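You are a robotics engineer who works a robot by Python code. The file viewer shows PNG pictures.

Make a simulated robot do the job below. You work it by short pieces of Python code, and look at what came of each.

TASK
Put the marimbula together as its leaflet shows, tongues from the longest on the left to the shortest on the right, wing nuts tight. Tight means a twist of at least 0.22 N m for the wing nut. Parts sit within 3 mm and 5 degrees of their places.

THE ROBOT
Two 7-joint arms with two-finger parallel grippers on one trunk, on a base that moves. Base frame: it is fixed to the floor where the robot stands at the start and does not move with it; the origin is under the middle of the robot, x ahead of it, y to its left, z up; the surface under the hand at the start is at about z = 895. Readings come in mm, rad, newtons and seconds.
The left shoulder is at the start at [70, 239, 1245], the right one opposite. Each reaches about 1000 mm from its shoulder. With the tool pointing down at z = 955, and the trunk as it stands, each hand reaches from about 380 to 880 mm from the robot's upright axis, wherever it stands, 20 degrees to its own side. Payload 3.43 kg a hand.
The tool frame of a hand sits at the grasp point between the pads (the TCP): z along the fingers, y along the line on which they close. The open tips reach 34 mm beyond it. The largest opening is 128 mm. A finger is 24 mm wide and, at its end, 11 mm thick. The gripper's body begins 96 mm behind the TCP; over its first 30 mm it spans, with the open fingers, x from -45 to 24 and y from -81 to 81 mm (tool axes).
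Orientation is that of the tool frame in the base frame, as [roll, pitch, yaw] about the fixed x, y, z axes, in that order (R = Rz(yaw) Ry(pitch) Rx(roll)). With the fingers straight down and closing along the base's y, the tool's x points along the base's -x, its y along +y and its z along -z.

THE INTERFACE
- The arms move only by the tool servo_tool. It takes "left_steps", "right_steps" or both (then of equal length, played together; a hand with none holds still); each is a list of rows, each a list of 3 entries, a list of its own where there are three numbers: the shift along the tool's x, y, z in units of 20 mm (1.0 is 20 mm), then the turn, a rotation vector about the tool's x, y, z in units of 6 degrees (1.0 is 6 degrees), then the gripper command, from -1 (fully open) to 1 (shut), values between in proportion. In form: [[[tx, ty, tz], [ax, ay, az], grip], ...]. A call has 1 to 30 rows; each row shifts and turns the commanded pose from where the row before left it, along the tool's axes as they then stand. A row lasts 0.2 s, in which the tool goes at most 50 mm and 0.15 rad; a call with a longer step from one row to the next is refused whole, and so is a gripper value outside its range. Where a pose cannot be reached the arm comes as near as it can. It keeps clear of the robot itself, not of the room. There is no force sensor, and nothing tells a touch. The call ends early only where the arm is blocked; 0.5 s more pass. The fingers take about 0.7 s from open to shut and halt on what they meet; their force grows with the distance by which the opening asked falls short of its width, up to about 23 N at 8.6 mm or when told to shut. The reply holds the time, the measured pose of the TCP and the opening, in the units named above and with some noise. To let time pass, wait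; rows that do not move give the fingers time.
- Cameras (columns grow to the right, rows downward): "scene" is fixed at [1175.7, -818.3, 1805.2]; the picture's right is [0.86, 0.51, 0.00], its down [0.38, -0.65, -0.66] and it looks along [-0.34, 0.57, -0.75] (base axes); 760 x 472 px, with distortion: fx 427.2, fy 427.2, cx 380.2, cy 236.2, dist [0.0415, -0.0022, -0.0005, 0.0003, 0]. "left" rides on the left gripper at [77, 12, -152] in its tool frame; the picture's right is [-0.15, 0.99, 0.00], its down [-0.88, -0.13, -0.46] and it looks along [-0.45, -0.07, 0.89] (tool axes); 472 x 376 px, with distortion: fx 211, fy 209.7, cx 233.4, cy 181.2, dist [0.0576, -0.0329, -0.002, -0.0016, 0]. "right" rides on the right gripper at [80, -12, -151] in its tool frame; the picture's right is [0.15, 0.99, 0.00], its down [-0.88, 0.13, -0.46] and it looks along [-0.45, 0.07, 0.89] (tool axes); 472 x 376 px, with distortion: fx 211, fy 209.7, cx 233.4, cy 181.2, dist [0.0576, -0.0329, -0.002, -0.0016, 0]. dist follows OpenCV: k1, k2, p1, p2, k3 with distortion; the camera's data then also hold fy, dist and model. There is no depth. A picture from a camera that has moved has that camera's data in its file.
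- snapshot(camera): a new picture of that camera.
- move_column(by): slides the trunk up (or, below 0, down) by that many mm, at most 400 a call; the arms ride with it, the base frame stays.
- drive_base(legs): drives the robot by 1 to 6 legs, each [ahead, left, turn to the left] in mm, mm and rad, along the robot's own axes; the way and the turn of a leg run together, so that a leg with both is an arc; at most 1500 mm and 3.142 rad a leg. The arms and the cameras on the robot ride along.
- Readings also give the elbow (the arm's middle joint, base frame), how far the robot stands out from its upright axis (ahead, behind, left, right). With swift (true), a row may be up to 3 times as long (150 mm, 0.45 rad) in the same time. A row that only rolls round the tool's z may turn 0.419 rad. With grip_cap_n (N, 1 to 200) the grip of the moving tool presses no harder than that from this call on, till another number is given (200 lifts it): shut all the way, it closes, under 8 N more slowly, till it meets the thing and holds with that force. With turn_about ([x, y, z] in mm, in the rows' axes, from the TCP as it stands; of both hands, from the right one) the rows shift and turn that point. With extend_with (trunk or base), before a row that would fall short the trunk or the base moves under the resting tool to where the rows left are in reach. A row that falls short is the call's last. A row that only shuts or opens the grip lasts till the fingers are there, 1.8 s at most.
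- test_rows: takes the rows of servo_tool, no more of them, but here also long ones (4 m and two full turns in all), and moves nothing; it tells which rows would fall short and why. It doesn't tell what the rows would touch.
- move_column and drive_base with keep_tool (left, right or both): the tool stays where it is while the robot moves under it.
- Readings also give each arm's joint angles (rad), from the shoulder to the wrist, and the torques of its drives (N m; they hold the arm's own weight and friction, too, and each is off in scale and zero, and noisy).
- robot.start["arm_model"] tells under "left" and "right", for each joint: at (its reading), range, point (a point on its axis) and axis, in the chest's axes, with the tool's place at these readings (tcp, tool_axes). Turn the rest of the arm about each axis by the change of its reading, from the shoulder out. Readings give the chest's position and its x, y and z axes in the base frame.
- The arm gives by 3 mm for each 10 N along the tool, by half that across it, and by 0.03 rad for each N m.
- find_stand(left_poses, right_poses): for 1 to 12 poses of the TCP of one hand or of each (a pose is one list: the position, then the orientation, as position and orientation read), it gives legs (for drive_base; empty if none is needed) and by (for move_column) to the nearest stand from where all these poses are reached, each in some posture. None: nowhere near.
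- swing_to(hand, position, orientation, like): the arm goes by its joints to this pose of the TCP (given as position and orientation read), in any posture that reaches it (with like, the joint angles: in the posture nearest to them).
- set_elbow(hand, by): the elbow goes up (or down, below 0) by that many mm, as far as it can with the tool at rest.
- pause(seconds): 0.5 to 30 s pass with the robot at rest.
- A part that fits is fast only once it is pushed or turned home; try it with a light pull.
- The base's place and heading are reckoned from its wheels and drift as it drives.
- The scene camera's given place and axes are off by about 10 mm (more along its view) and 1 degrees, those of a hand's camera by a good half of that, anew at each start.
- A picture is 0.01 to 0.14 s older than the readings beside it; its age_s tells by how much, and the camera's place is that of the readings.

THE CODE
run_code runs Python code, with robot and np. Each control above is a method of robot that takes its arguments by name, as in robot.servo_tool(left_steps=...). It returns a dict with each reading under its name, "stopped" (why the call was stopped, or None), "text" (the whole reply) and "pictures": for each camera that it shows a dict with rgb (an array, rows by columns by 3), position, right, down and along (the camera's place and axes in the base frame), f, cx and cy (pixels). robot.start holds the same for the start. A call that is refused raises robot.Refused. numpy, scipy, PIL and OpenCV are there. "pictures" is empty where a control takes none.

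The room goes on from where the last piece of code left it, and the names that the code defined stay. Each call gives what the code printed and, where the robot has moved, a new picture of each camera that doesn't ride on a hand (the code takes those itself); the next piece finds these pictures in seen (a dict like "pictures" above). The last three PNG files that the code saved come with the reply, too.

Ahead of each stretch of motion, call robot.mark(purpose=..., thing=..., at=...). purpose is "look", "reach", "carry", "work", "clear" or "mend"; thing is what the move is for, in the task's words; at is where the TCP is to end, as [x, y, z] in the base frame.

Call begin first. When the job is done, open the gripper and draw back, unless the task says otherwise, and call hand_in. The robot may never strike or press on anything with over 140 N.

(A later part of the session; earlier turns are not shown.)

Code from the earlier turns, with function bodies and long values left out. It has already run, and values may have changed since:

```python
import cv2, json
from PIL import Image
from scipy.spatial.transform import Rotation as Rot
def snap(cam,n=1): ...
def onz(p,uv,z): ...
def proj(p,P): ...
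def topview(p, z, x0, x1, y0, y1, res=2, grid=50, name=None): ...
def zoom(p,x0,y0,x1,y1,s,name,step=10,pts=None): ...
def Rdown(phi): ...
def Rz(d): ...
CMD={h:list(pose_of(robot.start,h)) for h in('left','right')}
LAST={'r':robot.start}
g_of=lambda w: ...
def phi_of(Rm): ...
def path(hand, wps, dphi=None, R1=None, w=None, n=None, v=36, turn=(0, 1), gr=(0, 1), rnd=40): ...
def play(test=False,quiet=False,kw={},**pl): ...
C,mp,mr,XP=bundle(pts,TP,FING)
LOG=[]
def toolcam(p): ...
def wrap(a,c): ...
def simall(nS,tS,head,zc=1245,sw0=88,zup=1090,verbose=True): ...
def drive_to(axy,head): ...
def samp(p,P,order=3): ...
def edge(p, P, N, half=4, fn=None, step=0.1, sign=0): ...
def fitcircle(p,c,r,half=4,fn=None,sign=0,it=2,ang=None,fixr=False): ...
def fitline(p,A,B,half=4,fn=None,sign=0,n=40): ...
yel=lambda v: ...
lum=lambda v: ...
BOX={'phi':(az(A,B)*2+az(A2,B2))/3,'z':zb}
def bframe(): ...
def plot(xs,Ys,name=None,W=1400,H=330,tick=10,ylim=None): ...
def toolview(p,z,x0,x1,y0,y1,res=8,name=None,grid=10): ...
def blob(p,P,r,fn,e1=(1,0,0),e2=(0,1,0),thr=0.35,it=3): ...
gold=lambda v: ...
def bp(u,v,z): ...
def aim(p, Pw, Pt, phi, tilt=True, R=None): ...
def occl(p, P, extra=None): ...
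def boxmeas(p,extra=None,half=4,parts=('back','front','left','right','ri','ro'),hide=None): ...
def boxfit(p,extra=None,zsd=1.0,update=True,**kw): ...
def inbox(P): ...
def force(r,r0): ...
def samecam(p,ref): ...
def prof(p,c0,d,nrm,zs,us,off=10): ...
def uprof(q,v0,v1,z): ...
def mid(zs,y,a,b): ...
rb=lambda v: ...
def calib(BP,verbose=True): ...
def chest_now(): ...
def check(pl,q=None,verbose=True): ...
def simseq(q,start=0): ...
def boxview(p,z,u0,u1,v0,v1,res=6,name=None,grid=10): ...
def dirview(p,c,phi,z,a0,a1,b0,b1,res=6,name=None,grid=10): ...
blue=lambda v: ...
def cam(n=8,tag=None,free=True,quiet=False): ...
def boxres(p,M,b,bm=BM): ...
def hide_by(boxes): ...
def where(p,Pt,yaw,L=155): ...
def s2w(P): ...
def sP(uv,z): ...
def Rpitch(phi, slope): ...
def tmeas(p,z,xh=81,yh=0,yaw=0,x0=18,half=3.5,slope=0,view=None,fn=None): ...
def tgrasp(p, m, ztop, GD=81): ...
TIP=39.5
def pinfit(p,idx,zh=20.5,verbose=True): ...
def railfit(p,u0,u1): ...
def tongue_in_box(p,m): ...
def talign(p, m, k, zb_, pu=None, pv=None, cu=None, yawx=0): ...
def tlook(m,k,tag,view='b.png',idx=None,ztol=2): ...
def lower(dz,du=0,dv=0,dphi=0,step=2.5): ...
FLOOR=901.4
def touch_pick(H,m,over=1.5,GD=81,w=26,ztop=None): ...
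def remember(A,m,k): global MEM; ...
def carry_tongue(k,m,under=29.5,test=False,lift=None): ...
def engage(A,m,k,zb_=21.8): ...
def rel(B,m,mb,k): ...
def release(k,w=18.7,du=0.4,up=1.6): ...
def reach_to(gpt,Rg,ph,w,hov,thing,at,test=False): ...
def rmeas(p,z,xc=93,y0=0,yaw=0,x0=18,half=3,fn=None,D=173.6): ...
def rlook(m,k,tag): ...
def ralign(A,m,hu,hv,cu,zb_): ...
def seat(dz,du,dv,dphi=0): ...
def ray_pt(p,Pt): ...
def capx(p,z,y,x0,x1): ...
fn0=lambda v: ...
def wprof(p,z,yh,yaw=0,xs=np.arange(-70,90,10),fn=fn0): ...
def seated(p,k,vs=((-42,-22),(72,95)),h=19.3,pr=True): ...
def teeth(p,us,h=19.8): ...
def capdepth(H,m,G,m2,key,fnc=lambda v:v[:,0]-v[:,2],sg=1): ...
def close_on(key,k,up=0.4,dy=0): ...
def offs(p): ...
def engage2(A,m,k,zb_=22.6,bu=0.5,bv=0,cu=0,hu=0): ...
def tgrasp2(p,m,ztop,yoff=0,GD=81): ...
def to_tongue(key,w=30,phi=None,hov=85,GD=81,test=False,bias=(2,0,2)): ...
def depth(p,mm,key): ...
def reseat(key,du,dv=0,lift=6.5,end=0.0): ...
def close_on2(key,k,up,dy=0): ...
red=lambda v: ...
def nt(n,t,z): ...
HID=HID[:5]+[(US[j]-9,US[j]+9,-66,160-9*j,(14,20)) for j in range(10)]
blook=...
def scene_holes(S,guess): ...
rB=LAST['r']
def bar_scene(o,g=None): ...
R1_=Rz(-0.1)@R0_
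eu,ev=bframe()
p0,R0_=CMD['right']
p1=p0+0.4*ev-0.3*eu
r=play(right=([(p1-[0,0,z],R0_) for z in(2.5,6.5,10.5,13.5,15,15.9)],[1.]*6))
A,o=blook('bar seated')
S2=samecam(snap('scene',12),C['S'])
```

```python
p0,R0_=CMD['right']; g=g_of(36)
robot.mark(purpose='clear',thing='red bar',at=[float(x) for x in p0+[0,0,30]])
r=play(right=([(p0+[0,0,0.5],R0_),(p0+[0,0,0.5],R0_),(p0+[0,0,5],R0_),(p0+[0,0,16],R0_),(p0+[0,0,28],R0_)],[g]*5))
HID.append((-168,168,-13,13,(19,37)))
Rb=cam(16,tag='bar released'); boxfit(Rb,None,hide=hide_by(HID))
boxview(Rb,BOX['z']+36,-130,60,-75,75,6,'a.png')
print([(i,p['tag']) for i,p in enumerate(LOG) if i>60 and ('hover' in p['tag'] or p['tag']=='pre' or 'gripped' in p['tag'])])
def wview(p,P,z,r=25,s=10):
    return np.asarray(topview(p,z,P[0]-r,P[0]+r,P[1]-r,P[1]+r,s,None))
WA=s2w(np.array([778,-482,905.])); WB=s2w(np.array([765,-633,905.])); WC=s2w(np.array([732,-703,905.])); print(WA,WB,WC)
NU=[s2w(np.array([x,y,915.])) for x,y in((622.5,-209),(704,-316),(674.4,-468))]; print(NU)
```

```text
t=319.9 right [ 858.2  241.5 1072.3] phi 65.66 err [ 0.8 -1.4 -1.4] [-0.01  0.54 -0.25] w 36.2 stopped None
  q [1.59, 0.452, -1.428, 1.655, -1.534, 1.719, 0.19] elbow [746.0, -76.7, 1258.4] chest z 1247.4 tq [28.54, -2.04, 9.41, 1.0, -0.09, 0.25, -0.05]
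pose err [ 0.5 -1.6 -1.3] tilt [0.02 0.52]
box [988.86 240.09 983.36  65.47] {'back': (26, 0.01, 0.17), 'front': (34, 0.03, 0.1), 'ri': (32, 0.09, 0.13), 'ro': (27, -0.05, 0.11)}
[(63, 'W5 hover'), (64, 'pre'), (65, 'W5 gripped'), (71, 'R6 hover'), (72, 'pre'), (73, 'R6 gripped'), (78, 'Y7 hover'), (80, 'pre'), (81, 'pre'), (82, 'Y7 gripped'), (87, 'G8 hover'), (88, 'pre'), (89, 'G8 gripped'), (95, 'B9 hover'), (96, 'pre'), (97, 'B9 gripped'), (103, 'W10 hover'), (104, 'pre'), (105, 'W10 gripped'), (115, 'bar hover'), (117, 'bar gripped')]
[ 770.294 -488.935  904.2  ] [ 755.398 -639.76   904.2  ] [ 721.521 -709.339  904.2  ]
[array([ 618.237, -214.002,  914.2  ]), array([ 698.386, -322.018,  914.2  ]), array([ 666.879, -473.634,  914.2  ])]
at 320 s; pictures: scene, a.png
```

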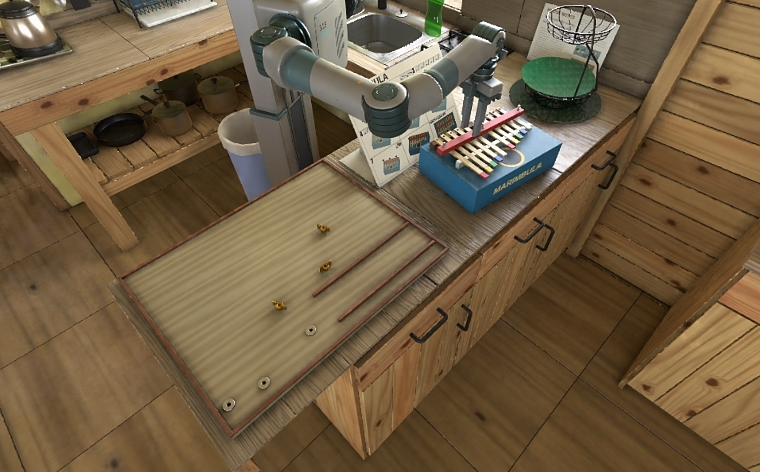

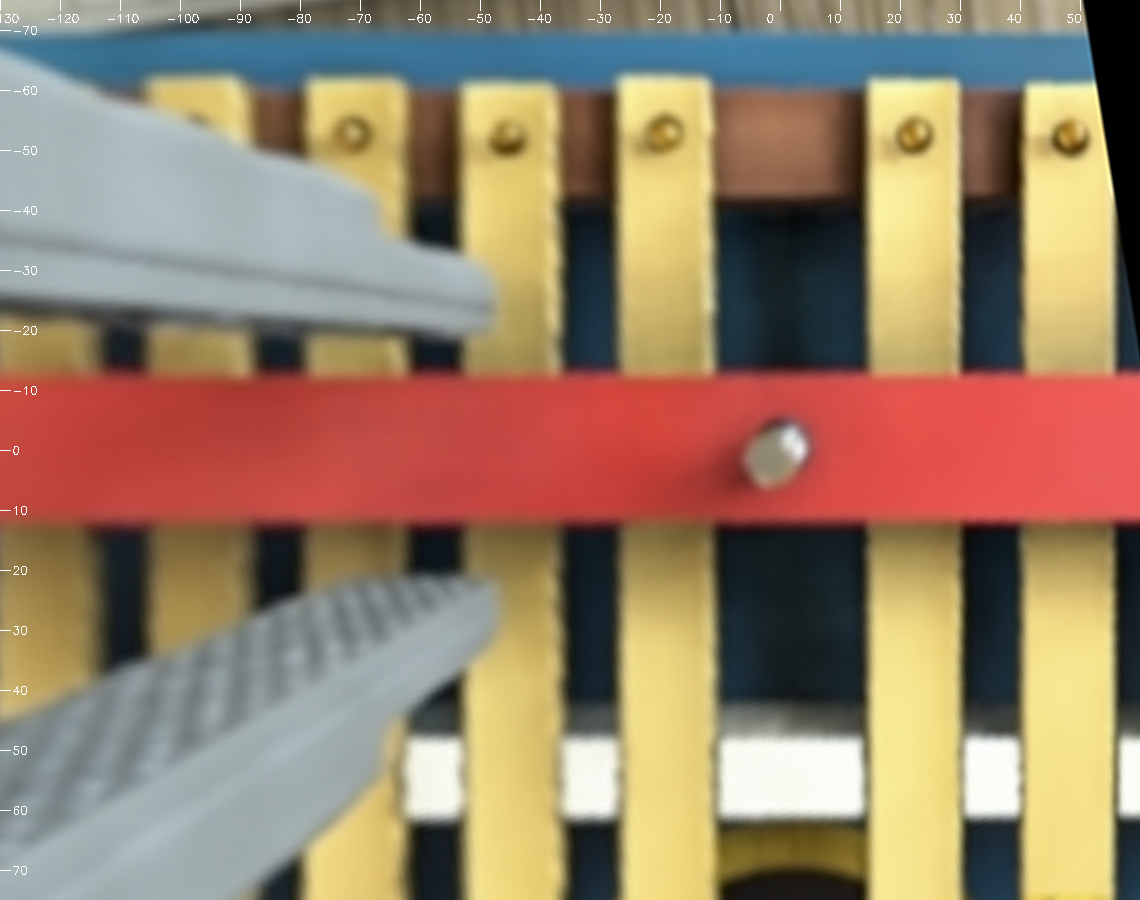

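```python
def wv(i,P,z,r=28,s=6):
    return np.asarray(topview(LOG[i],z,P[0]-r,P[0]+r,P[1]-r,P[1]+r,s,10))
row1=[wv(i,P,905.4) for i,P in((64,WA),(63,WA),(96,WB),(95,WB))]
row2=[wv(i,NU[2],913) for i in(64,63)]+[wv(i,NU[0],913) for i in (104,115)]
row3=[wv(i,NU[1],913) for i in(104,72)]+[wv(i,NU[0],913) for i in (54,72)]
Image.fromarray(np.vstack([np.hstack(r_) for r_ in(row1,row2,row3)])).save('a.png')
for i in (64,63,96,95,104,115,72,54): print(i,LOG[i]['position'].round(0))
# side-like views of the nuts
def crop(i,P,h=22,s=9):
    uv=proj(LOG[i],np.array([P]))[0]; return zoom(LOG[i],uv[0]-h,uv[1]-h,uv[0]+h,uv[1]+h,s,None,step=0)
cr=[crop(i,NU[j]) for i,j in((64,2),(104,0),(104,1),(72,1),(72,0),(54,0),(78,2),(117,1))]
cr=[c[:390,:390] for c in cr]
Image.fromarray(np.vstack([np.hstack(cr[:4]),np.hstack(cr[4:])])).save('b.png')
```

```text
64 [ 726. -458. 1089.]
63 [ 725. -456. 1137.]
96 [ 664. -526. 1089.]
95 [ 659. -527. 1139.]
104 [ 561. -211. 1089.]
115 [ 512. -189. 1138.]
72 [ 796. -438. 1088.]
54 [ 819. -135. 1104.]
at 320 s; pictures: a.png, b.png
```

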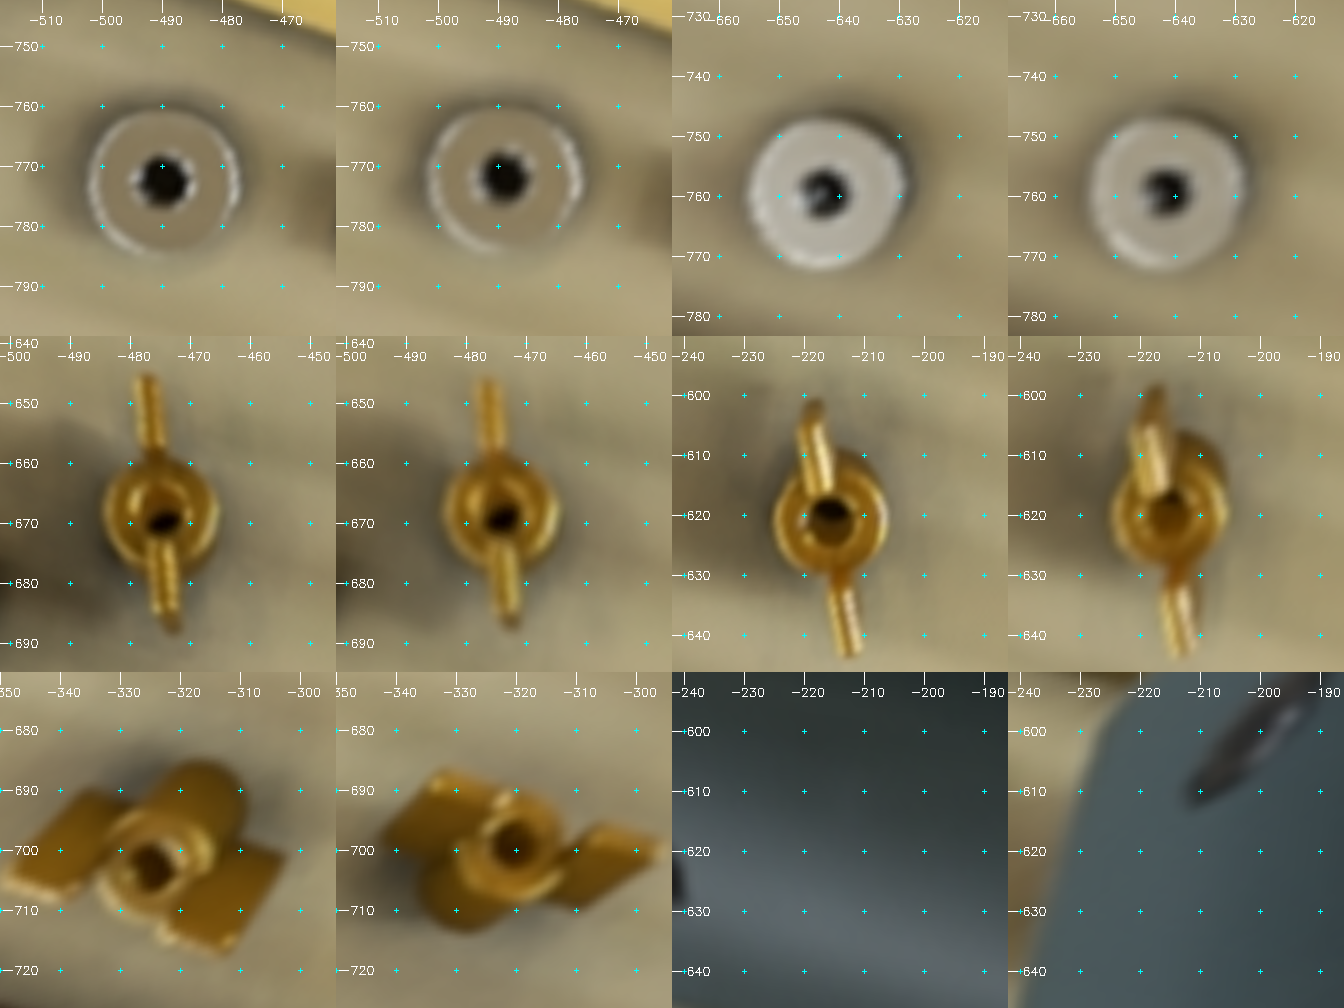

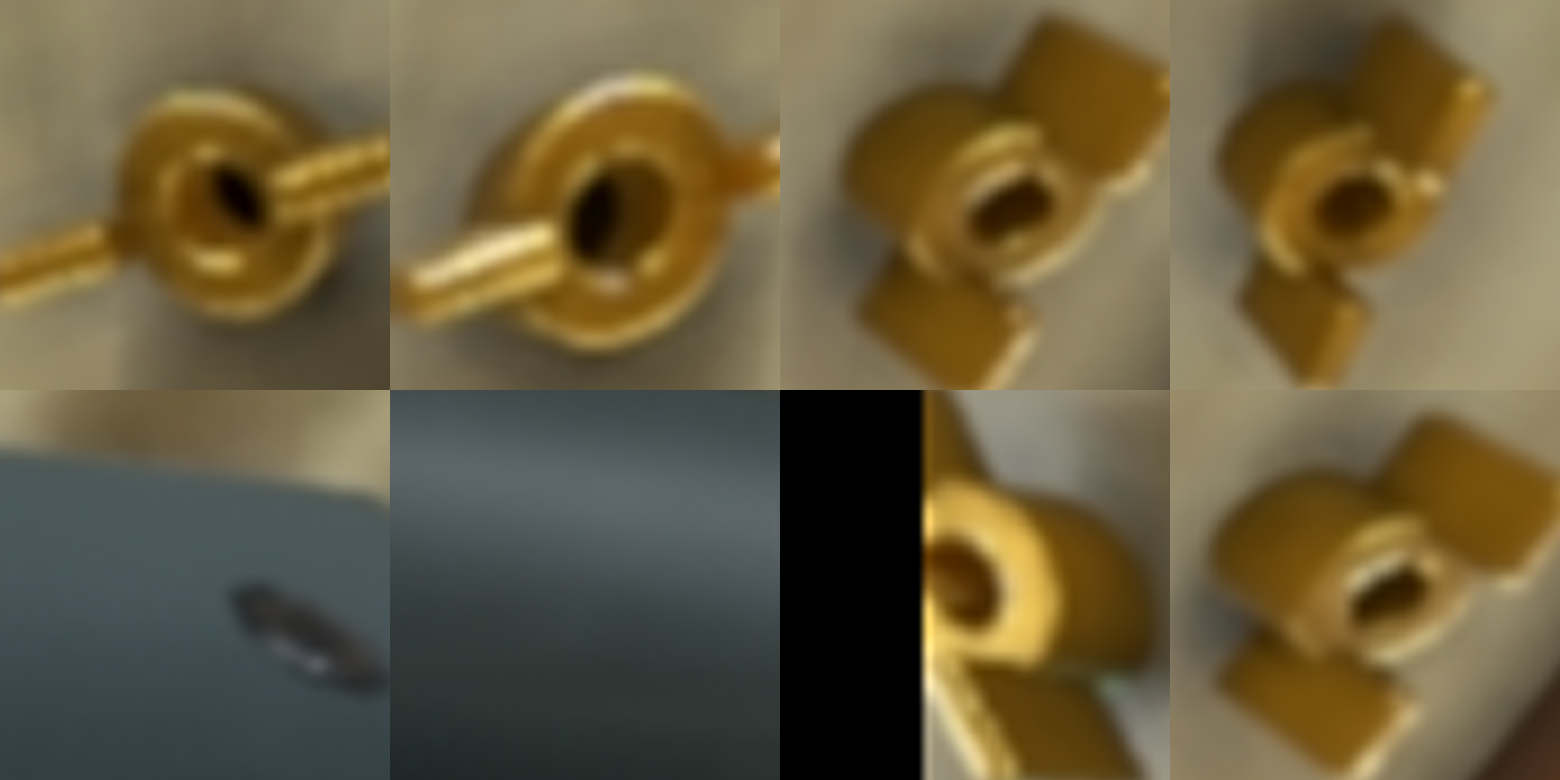

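```python
WA=np.array([772.4,-489.5,FLOOR+3]); WB=np.array([759.2,-642.0,FLOOR+3])
def wmeas(p,z,x=0,y=0,view='a.png',half=3.0):
    T=toolcam(p)
    hc,hr=blob(T,[x,y,z],7.5,lambda v:-v.mean(-1),thr=0.5)
    hc,hr=blob(T,[hc[0],hc[1],z],6.5,lambda v:-v.mean(-1),thr=0.5)
    print('hole',hc.round(2),round(hr,2))
    if view:
        im=toolview(p,z,x-25,x+25,y-25,y+25,16); c=(int((hc[0]-x+25)*16),int((hc[1]-y+25)*16)); cv2.circle(im,c,int(4.4*16),(255,0,255),1); cv2.circle(im,c,int(13*16),(255,0,255),1); Image.fromarray(im).save(view)
    return hc
def to_washer(P,phi,name,bias=(4,-1,2),w=38,hov=82,via=None):
    p0,R0_=CMD['right']; ub=inbox(p0)[0]
    pl=path('right',[np.r_[p0[:2],1100]]+([bp(min(-215,ub-60),20,1092)] if via is None else via)+[P+[0,0,hov]+bias],dphi=phi-phi_of(R0_),w=w,turn=(0.09,0.95),gr=(0.15,0.8),rnd=45); tr,mg=check(pl)
    if mg<0.08: print('not moved'); return None
    robot.mark(purpose='reach',thing=name,at=[float(x) for x in P+[0,0,37]])
    r=play(right=pl); H=cam(12,tag=name+' hover'); Pe,Re=H['tool']; ht=Re.T@(P-Pe); print(ht.round(1))
    return H,wmeas(H,ht[2],ht[0],ht[1])
res=to_washer(WA,68,'washer (right stud)')
if res: H,hc=res; Image.fromarray(np.clip(H['rgb'],0,255).astype('uint8')).resize((944,752),Image.LANCZOS).save('b.png')
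```

```text
rows 24 end q [ 1.41  1.48 -1.45  1.12 -1.57  1.53 -1.42] margin J6 0.25 max step 0.12 elbow z 1237.0 1271.0
t=325.8 right [ 771.3 -491.   985.2] phi 67.32 err [-5.1 -0.5 -3.2] [ 0.26  0.18 -0.68] w 37.5 stopped None
  q [1.293, 1.494, -1.323, 1.145, -1.576, 1.538, -1.396] elbow [444.5, -386.9, 1237.2] chest z 1244.8 tq [11.07, 7.17, 8.56, 1.66, -0.23, 0.33, 0.09]
pose err [-5.4 -1.1 -3.4] tilt [0.26 0.16]
[ 2.2  0.8 80.7]
hole [ 1.82  0.75 80.65] 3.4
at 326 s; pictures: scene, a.png, b.png
```

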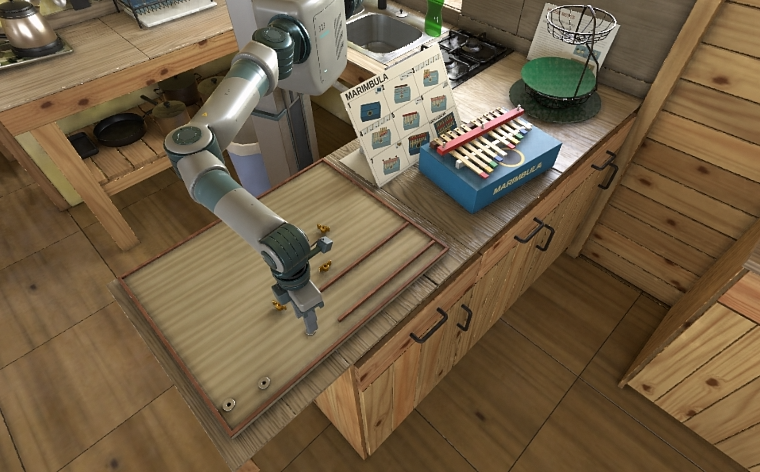

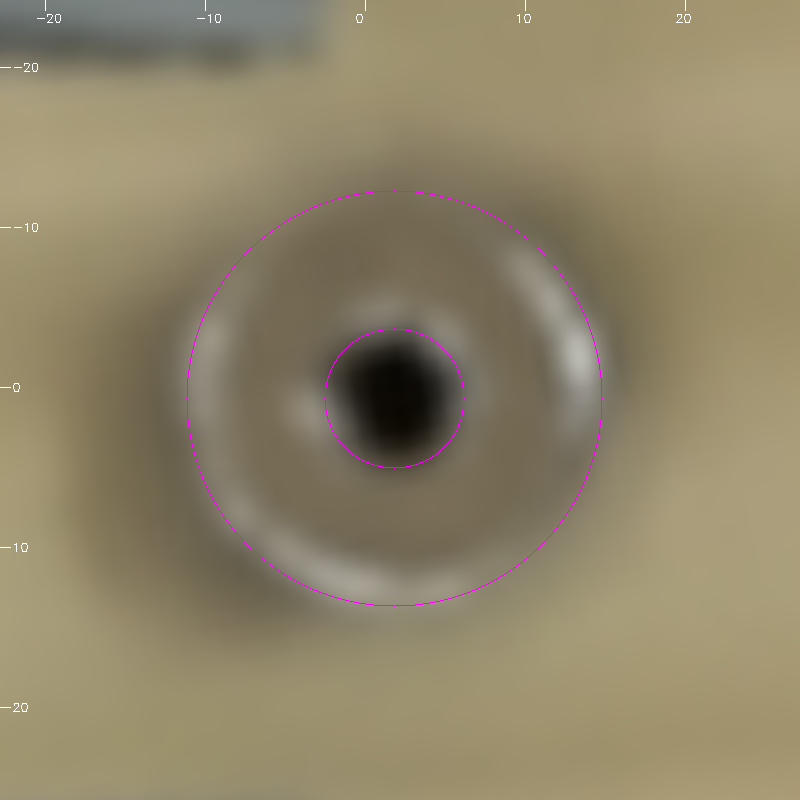

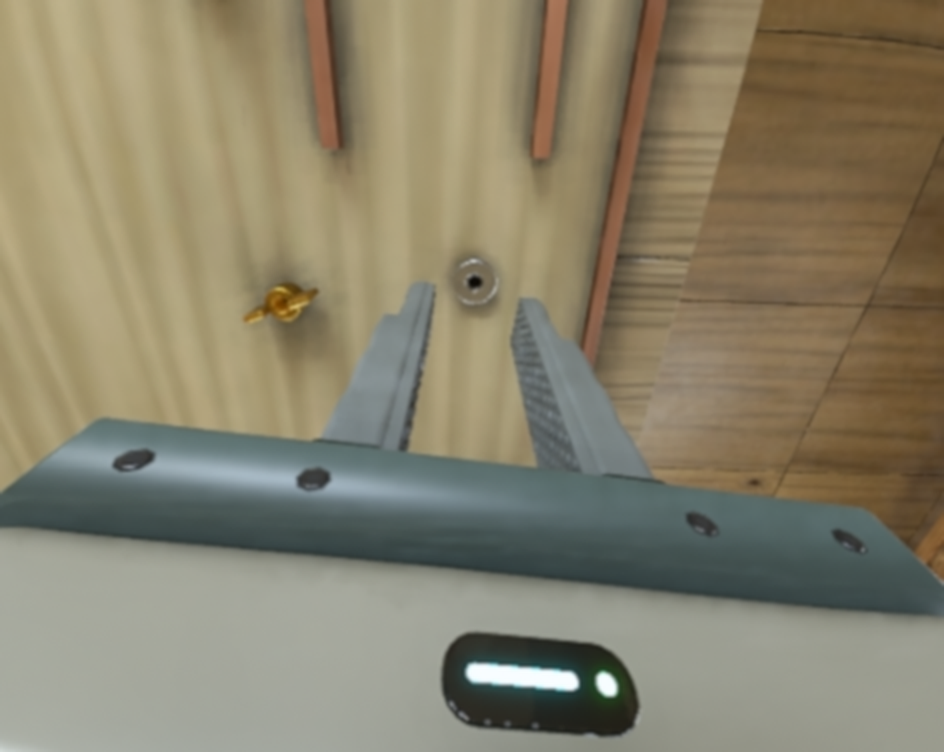

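```python
def washer_down(H,hc,over=1.5,w=33):
    Pe,Re=H['tool']; Pw=Pe+Re@hc
    pos,Rm=aim(H,Pw,[0,0.3,TIP-3-over],phi_of(Re)); r0=LAST['r']
    pl=path('right',[pos+[0,0,22],pos+[0,0,5]],R1=Rm,v=16,w=w,turn=(0,0.6),rnd=10)
    pl=(pl[0]+[(pos+[0,0,2.2],Rm),(pos,Rm)],pl[1]+[pl[1][-1]]*2); tr,mg=check(pl)
    if mg<0.05: print('not moved'); return None
    r=play(right=pl); F=force(r,r0)
    G=cam(10,tag='washer pre'); dz=(G['tool'][0]-G['cmd'][0])[2]-(H['tool'][0]-H['cmd'][0])[2]; print('F',F,'held back %.1f'%dz,'tcp z %.1f'%G['tool'][0][2])
    return G,wmeas(G,36.5)
G,hc2=washer_down(H,hc,over=1.8)
```

```text
rows 6 end q [ 1.23  1.47 -1.37  1.13 -1.55  1.43 -1.41] margin J6 0.47 max step 0.04 elbow z 1223.0 1230.0
t=327.2 right [ 771.6 -488.2  941.2] phi 67.49 err [-5.7  0.4 -1.3] [ 0.13  0.44 -0.51] w 33.8 stopped None
  q [1.21, 1.482, -1.36, 1.14, -1.539, 1.424, -1.395] elbow [451.4, -383.5, 1226.3] chest z 1244.8 tq [9.89, 8.58, 7.78, 1.24, 0.09, 0.09, -0.03]
pose err [-6.1 -0.2 -0.9] tilt [-0.13  0.27]
F [1.8 0.8 1.1] held back 2.4 tcp z 941.5
hole [-0.48  1.24 36.5 ] 3.48
at 327 s; pictures: scene, a.png
```

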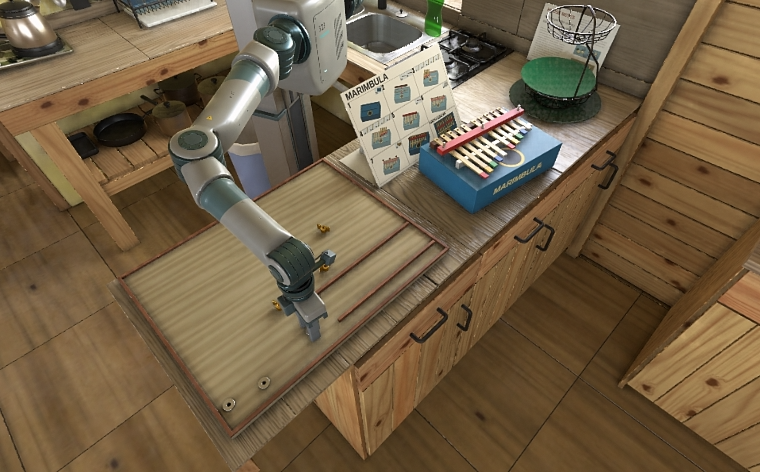

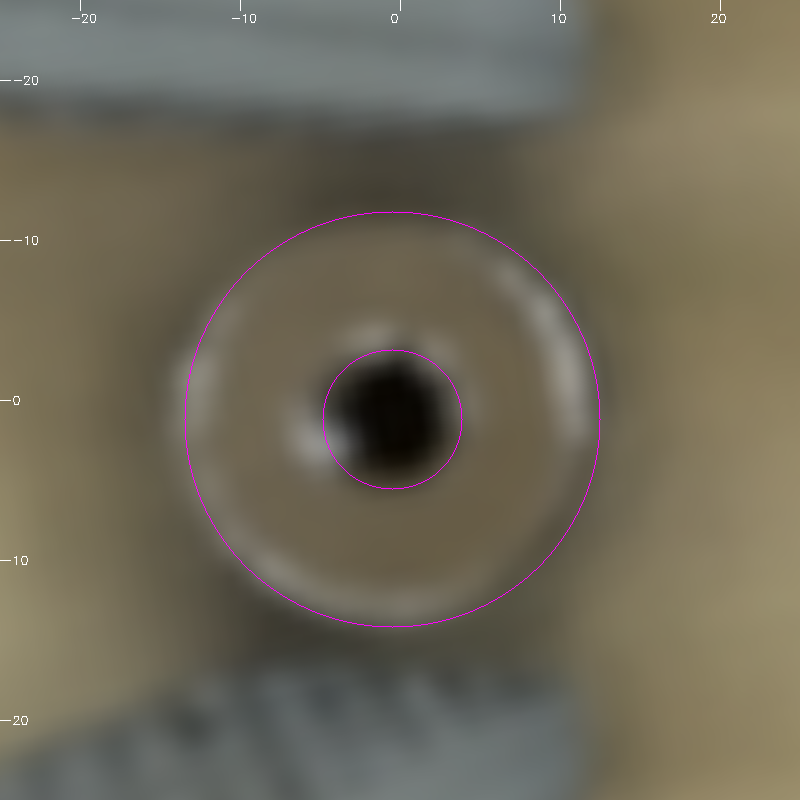

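```python
def wclose(name,stud,up=0.3,dy=0):
    p0,R0_=CMD['right']; robot.mark(purpose='carry',thing=name,at=[float(x) for x in bp(stud,0,BOX['z']+76)])
    p1=p0+[0,0,up]+dy*R0_[:,1]; r=play(right=([(p1,R0_)]*2,[1.,1.]))
    Gg=cam(12,tag='washer gripped'); return Gg,wmeas(Gg,36.5,view='c.png')
Gg,hw=wclose('washer (right stud)',156,up=0.0,dy=0.5)
BOX.update(ring=np.array([990.4,241.0,983.8]),z=983.8,phi=65.43)
def wcarry(stud,hw,phi,under=66,off=(0.3,1.6),gate=True):
    p0,R0_=CMD['right']; Rs=Rdown(phi); eu,ev=bframe()
    pos=bp(stud-off[0],-off[1],BOX['z']+under+3)-Rs@np.array([hw[0],hw[1],36.5])+[0,0,1.0]
    wps=[np.r_[p0[:2],1030]]+([bp(min(-330,stud-150),30,1098)] if gate else [])+[np.r_[pos[:2],1112],pos]
    pl=path('right',wps,dphi=phi-phi_of(R0_),turn=(0.06,0.88),rnd=55)
    n=len(pl[0]); fix=Rot.from_matrix(Rs@pl[0][-1][1].T).as_rotvec()
    pl=([(P,Rot.from_rotvec(fix*np.clip((i-3)/(n-8),0,1)).as_matrix()@R_) for i,(P,R_) in enumerate(pl[0])],pl[1])
    tr,mg=check(pl); return pl,mg
pl,mg=wcarry(156,hw,155.5)
```

```text
t=328.0 right [ 771.8 -487.4  941.6] phi 67.49 err [-5.9  1.4 -0.9] [ 0.13  0.44 -0.51] w 23.0 stopped None
  q [1.211, 1.478, -1.36, 1.133, -1.539, 1.426, -1.398] elbow [455.2, -383.0, 1225.7] chest z 1244.8 tq [11.07, 7.34, 8.18, 0.97, -0.25, -0.1, 0.0]
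pose err [-5.7  0.  -1.1] tilt [-0.09  0.25]
hole [-0.55  0.44 36.5 ] 3.44
rows 31 end q [ 1.62 -0.14 -1.37  0.73 -1.68  1.74 -1.72] margin J6 0.15 max step 0.19 elbow z 1226.0 1280.0
at 328 s; pictures: scene, c.png
```

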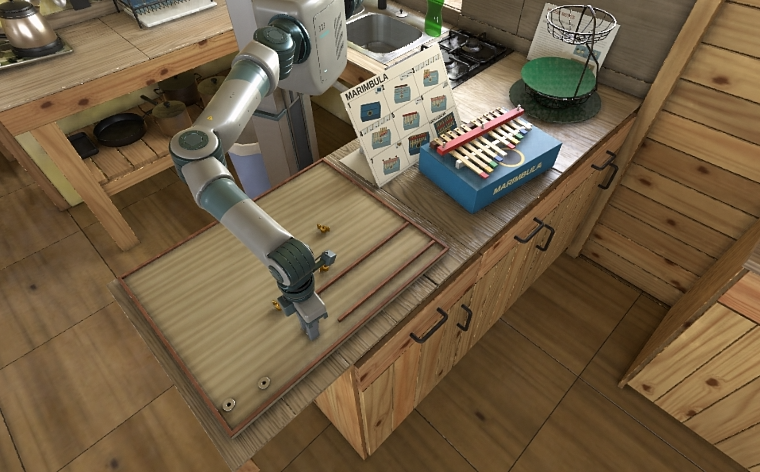

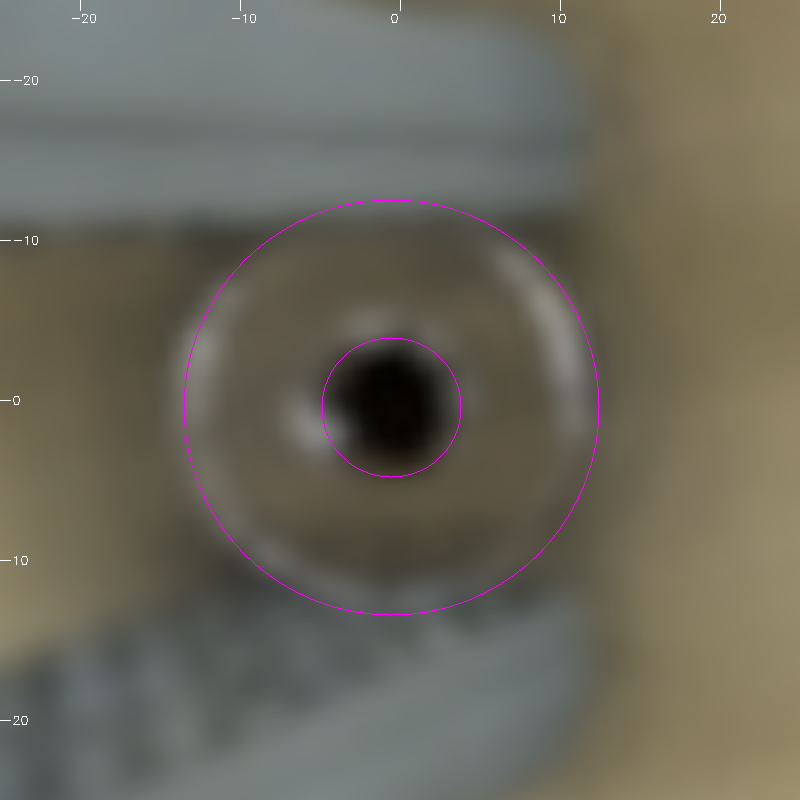

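```python
def wcarry2(stud,hw,phi,name,**kw):
    pl,mg=wcarry(stud,hw,phi,**kw)
    if mg<0.08: print('not moved'); return None
    r=play(right=(pl[0][:2],pl[1][:2])); Lw=cam(8,tag='washer lifted'); Image.fromarray(toolview(Lw,36.5,-25,25,-25,25,16)).save('c.png')
    if not 22<r['right_grip_width']<24.5: print('grip changed'); return None
    p0,R0_=CMD['right']; pl,mg=wcarry(stud,hw,phi,**kw)
    if mg<0.08: print('not moved'); return None
    r=play(right=pl); return wlook(stud,hw,name+' over')
def wlook(stud,hw,tag):
    A=cam(16,tag=tag); tv=[[[x,y,z] for x in(-15,15) for y in(-15,15) for z in(35,40)]]
    boxfit(A,tv,zsd=2,hide=hide_by(HID)); Pe,Re=A['tool']; X=inbox(Pe+Re@[hw[0],hw[1],36.5])-[stud,0,3]; print('washer du,dv,underside',X.round(2),'w',A['w'])
    im=toolview(A,36.5,-25,35,-25,25,16); c=(int((hw[0]+25)*16),int((hw[1]+25)*16)); cv2.circle(im,c,int(4.4*16),(255,0,255),1); cv2.circle(im,c,int(13*16),(255,0,255),1)
    th=np.radians(np.arange(0,360,15)); Q=np.array([bp(stud+3.2*np.cos(a),3.2*np.sin(a),BOX['z']+55) for a in th]); q=onz(toolcam(A),proj(A,Q),36.5)
    for x,y,_ in q: cv2.circle(im,(int((x+25)*16),int((y+25)*16)),1,(0,255,255),-1)
    Image.fromarray(im).save('a.png'); return A,X
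res=wcarry2(156,hw,155.5,'washer A')
if res:
    A,X=res; print(offs(A)[1]); Image.fromarray(np.clip(A['rgb'],0,255).astype('uint8')).resize((944,752),Image.LANCZOS).save('b.png')
```

```text
rows 31 end q [ 1.62 -0.14 -1.37  0.73 -1.68  1.74 -1.72] margin J6 0.15 max step 0.19 elbow z 1226.0 1280.0
t=329.0 right [ 772.2 -487.5  976.1] phi 67.49 err [-5.5  1.3 -2.3] [ 0.13  0.44 -0.51] w 23.0 stopped None
  q [1.26, 1.492, -1.314, 1.154, -1.574, 1.515, -1.389] elbow [451.6, -385.3, 1234.3] chest z 1244.8 tq [10.95, 6.67, 8.22, 0.84, -0.25, 0.25, -0.1]
pose err [-6.   0.1 -2.4] tilt [-0.09  0.32]
rows 31 end q [ 1.62 -0.14 -1.36  0.73 -1.68  1.74 -1.72] margin J6 0.14 max step 0.19 elbow z 1231.0 1279.0
t=337.2 right [ 946.5  429.7 1088.4] phi 155.04 err [ 2.6 -3.3 -1.9] [ 0.14  0.38 -0.46] w 23.0 stopped None
  q [1.655, -0.115, -1.45, 0.756, -1.592, 1.705, -1.7] elbow [735.9, 164.6, 1282.1] chest z 1242.9 tq [31.57, -0.16, 6.41, 1.21, 0.0, 0.29, -0.02]
pose err [ 2.  -3.4 -2.6] tilt [0.12 0.33]
box [989.89 240.49 983.14  65.59] {'back': (42, 0.01, 0.09), 'right': (18, 0.02, 0.08), 'ri': (5, 0.05, 0.06)}
washer du,dv,underside [-1.58  2.05 65.1 ] w 23.0
[ 0.132  3.621 -1.7  ]
at 337 s; pictures: scene, c.png, a.png, b.png
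```

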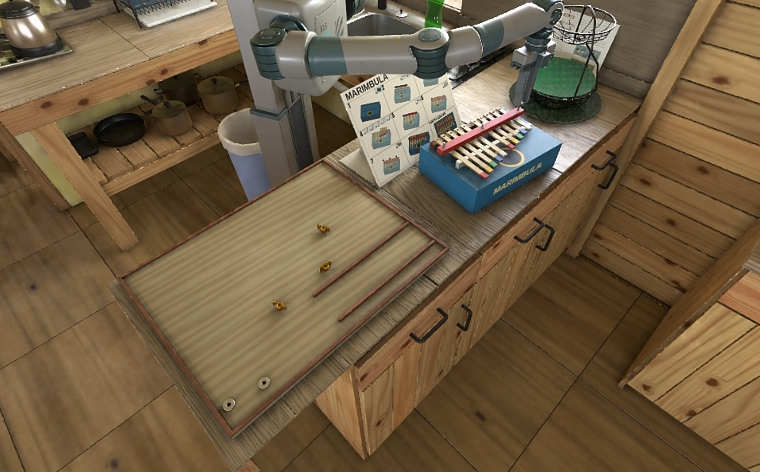

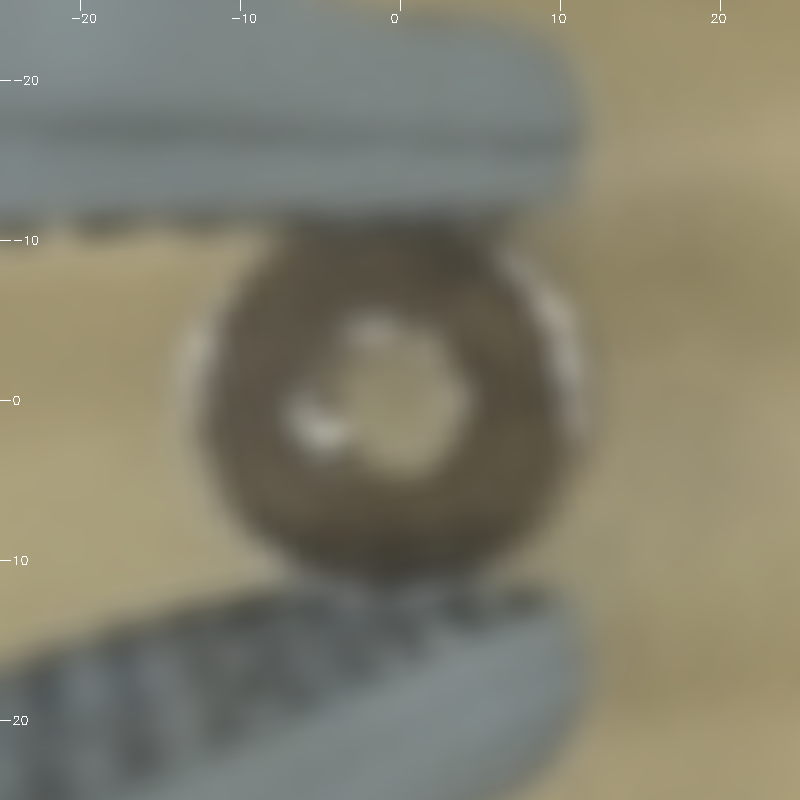

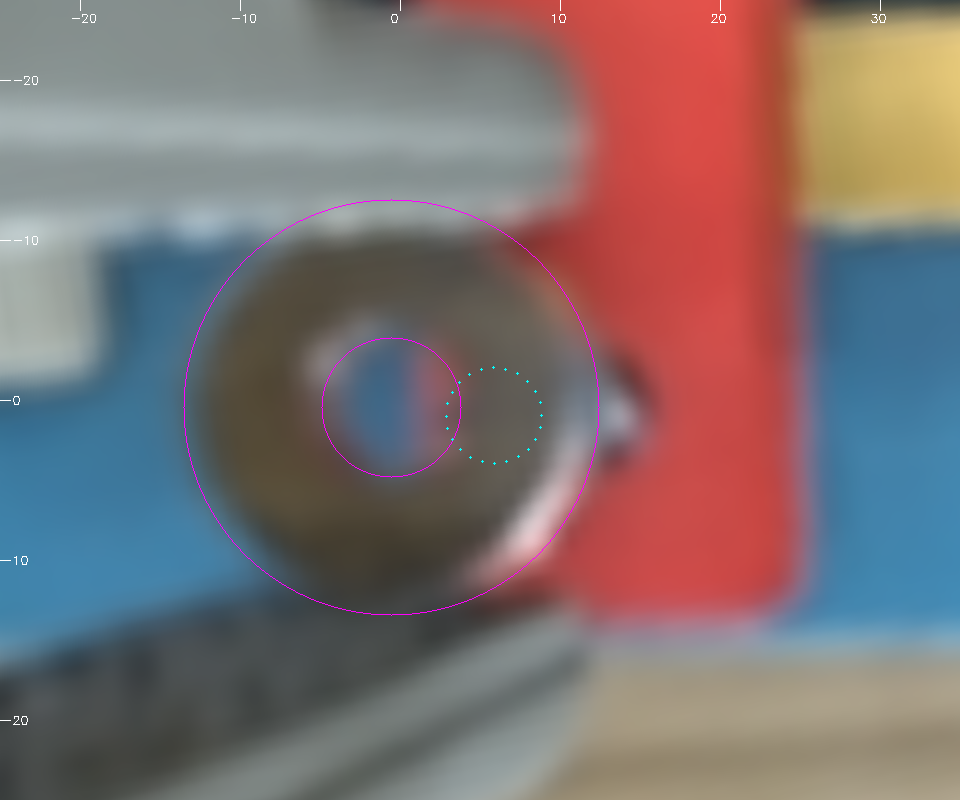

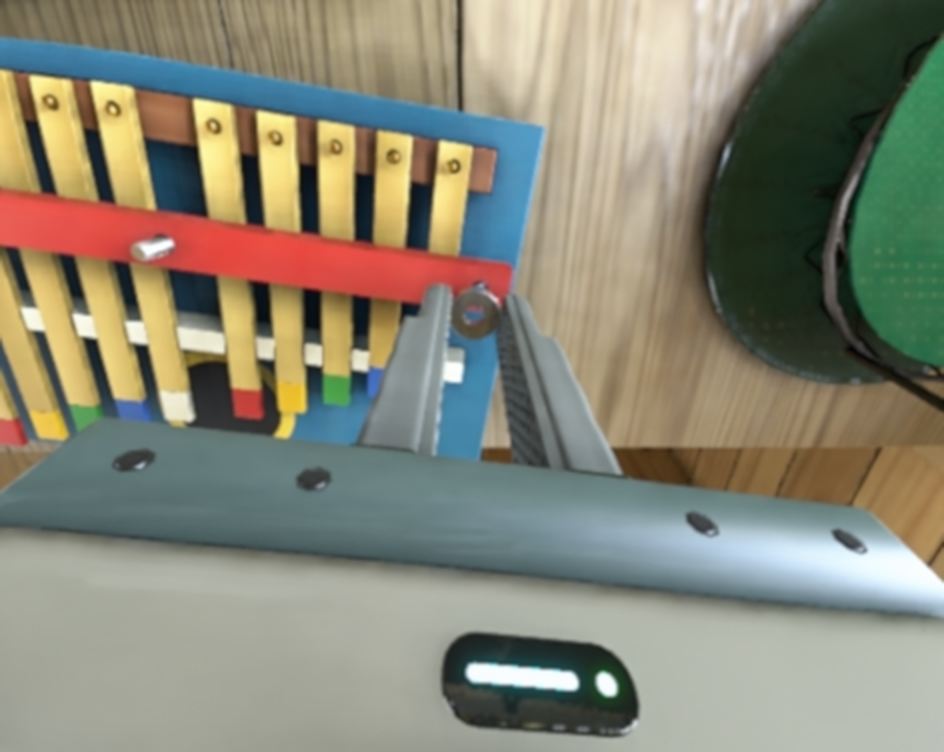

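```python
hw=np.array([-0.8,0.15,36.5]); rB=LAST['r']
eu,ev=bframe(); p0,R0_=CMD['right']; p1=p0+2.2*eu-1.6*ev
r=play(right=([(p1-[0,0,z],R0_) for z in(1.5,4.5,7.5)],[1.]*3))
A,X=wlook(156,hw,'washer A above'); print(offs(A)[1])
```

```text
t=338.2 right [ 946.6  435.3 1082.4] phi 155.04 err [ 3.3 -0.4 -0.4] [ 0.04  0.3  -0.46] w 23.0 stopped None
  q [1.648, -0.124, -1.454, 0.747, -1.595, 1.696, -1.702] elbow [737.6, 168.4, 1277.3] chest z 1242.9 tq [31.27, -0.06, 6.1, 1.52, -0.18, 0.16, 0.01]
pose err [ 2.9 -1.3 -0.8] tilt [-0.01  0.3 ]
box [990.46 241.28 983.15  65.54] {'back': (41, 0.01, 0.07), 'right': (19, 0.0, 0.1)}
washer du,dv,underside [ 1.48  0.39 59.3 ] w 23.0
[1.293 3.32  0.007]
at 338 s; pictures: scene, a.png
```

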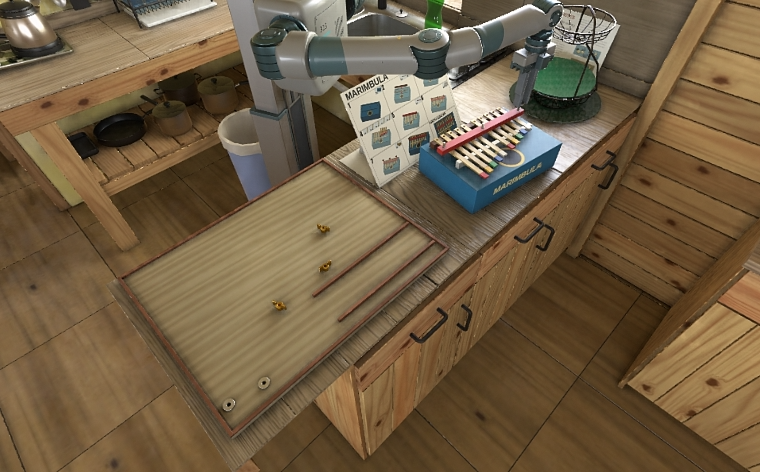

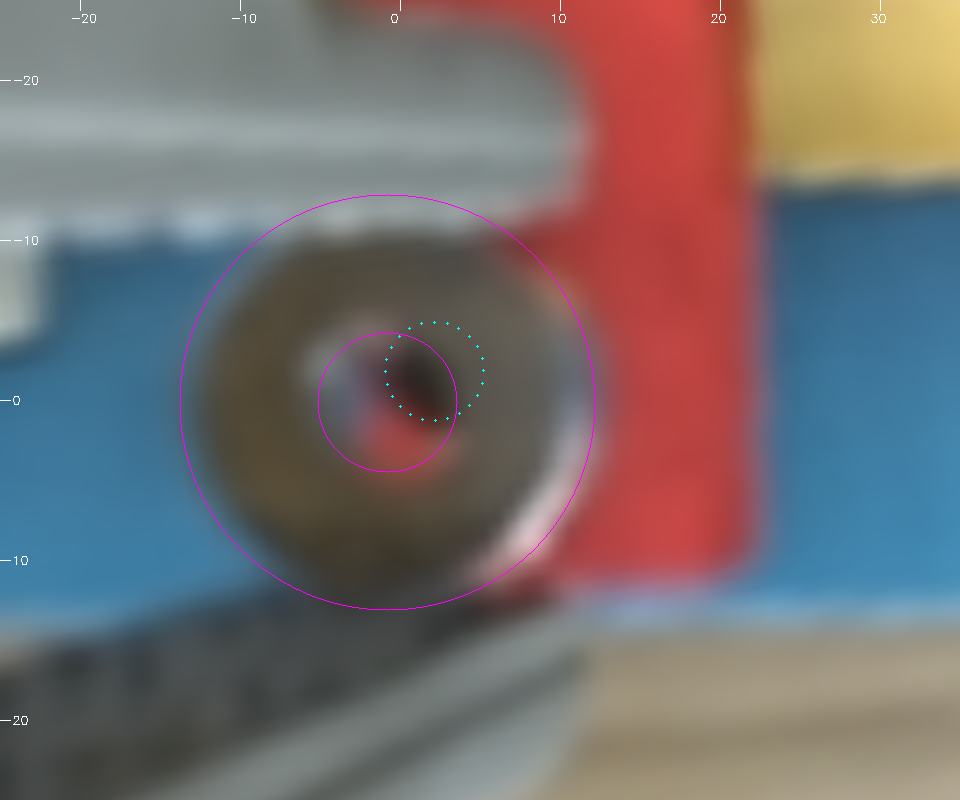

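```python
lower(2.6,du=-0.85,dv=-0.45)
A,X=wlook(156,hw,'washer A above'); print(offs(A)[1])
```

```text
t=338.8 right [ 946.7  434.4 1079.4] phi 155.04 err [ 4.1 -0.7 -0.8] [ 0.08  0.4  -0.46] w 23.0 stopped None
  q [1.644, -0.124, -1.456, 0.747, -1.595, 1.695, -1.702] elbow [737.4, 164.7, 1277.1] chest z 1242.8 tq [31.76, -0.41, 6.16, 2.12, -0.16, 0.13, 0.07]
F [ 0.7 -0.3 -0.8]
pose err [ 3.5 -1.7 -0.7] tilt [0.06 0.35]
box [990.15 240.61 983.37  65.55] {'back': (40, 0.01, 0.08), 'right': (19, -0.01, 0.1), 'ri': (4, 0.01, 0.16)}
washer du,dv,underside [ 1.32  0.68 56.67] w 23.0
[ 1.98   4.054 -0.028]
at 339 s; pictures: scene, a.png
```

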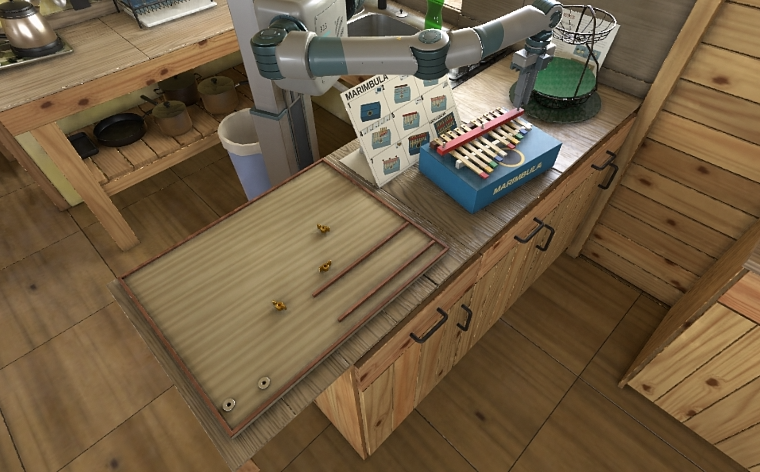

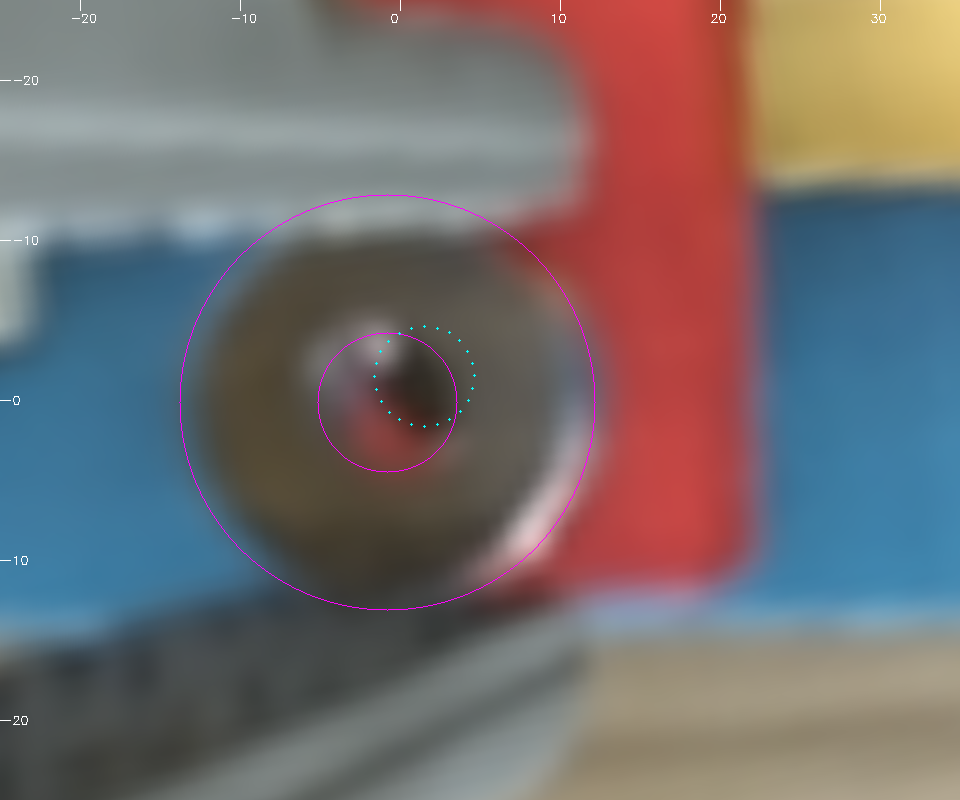

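```python
lower(0.3,du=-0.7,dv=-0.7)
A,X=wlook(156,hw,'washer A above'); print(offs(A)[1])
```

```text
t=339.2 right [ 945.2  433.8 1078. ] phi 155.04 err [ 3.6 -0.9 -1.9] [-0.04  0.27 -0.46] w 23.0 stopped None
  q [1.642, -0.12, -1.456, 0.756, -1.597, 1.693, -1.696] elbow [734.9, 165.5, 1280.1] chest z 1242.9 tq [31.82, -0.04, 6.4, 1.87, -0.04, 0.19, -0.01]
F [-0.   0.4 -0.2]
pose err [ 3.3 -1.9 -1.6] tilt [0.04 0.26]
box [990.23 240.01 983.56  65.6 ] {'back': (40, 0.0, 0.07), 'right': (19, 0.02, 0.11), 'ri': (4, 0.05, 0.22)}
washer du,dv,underside [ 0.95 -0.22 55.25] w 23.0
[ 2.315  3.848 -1.145]
at 339 s; pictures: scene, a.png
```

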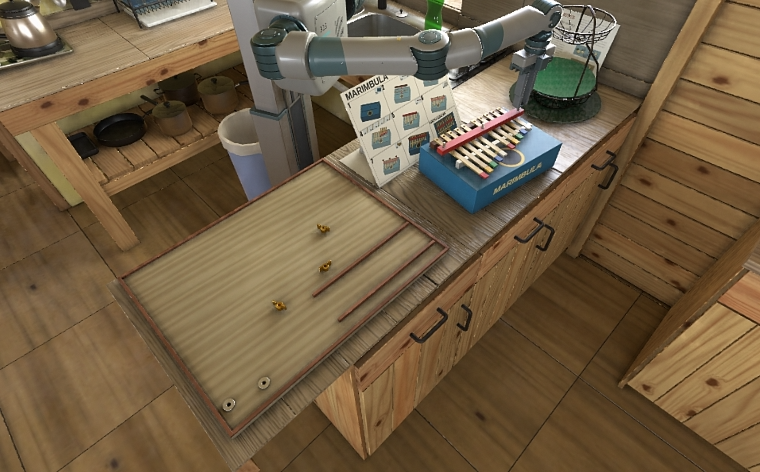

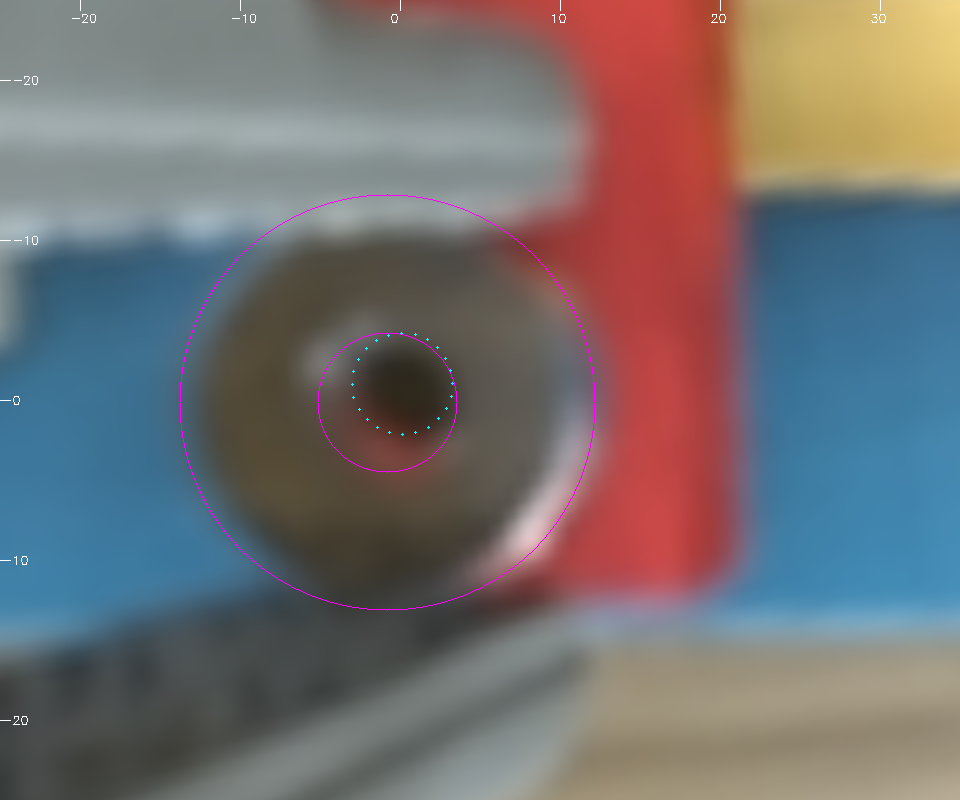

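```python
rB=LAST['r']
lower(5.0,du=-0.25,dv=0.0,step=1.3)
A,X=wlook(156,hw,'washer A on'); print(offs(A)[1])
```

```text
t=340.2 right [ 946.1  433.3 1077. ] phi 155.04 err [ 4.6 -1.2  2.1] [ 0.07  0.22 -0.46] w 23.0 stopped None
  q [1.639, -0.115, -1.457, 0.766, -1.599, 1.689, -1.691] elbow [737.6, 163.8, 1275.5] chest z 1242.9 tq [28.94, -1.7, 5.51, 1.85, 0.08, 0.18, -0.06]
F [ 0.2 -1.8  4.5]
pose err [ 3.8 -2.1  1.2] tilt [0.03 0.2 ]
box [990.73 240.48 983.59  65.55] {'back': (40, 0.03, 0.06), 'right': (17, 0.0, 0.06), 'ri': (4, 0.04, 0.17)}
washer du,dv,underside [ 0.06 -0.08 53.  ] w 23.0
[1.671 3.989 1.598]
at 340 s; pictures: scene, a.png
```

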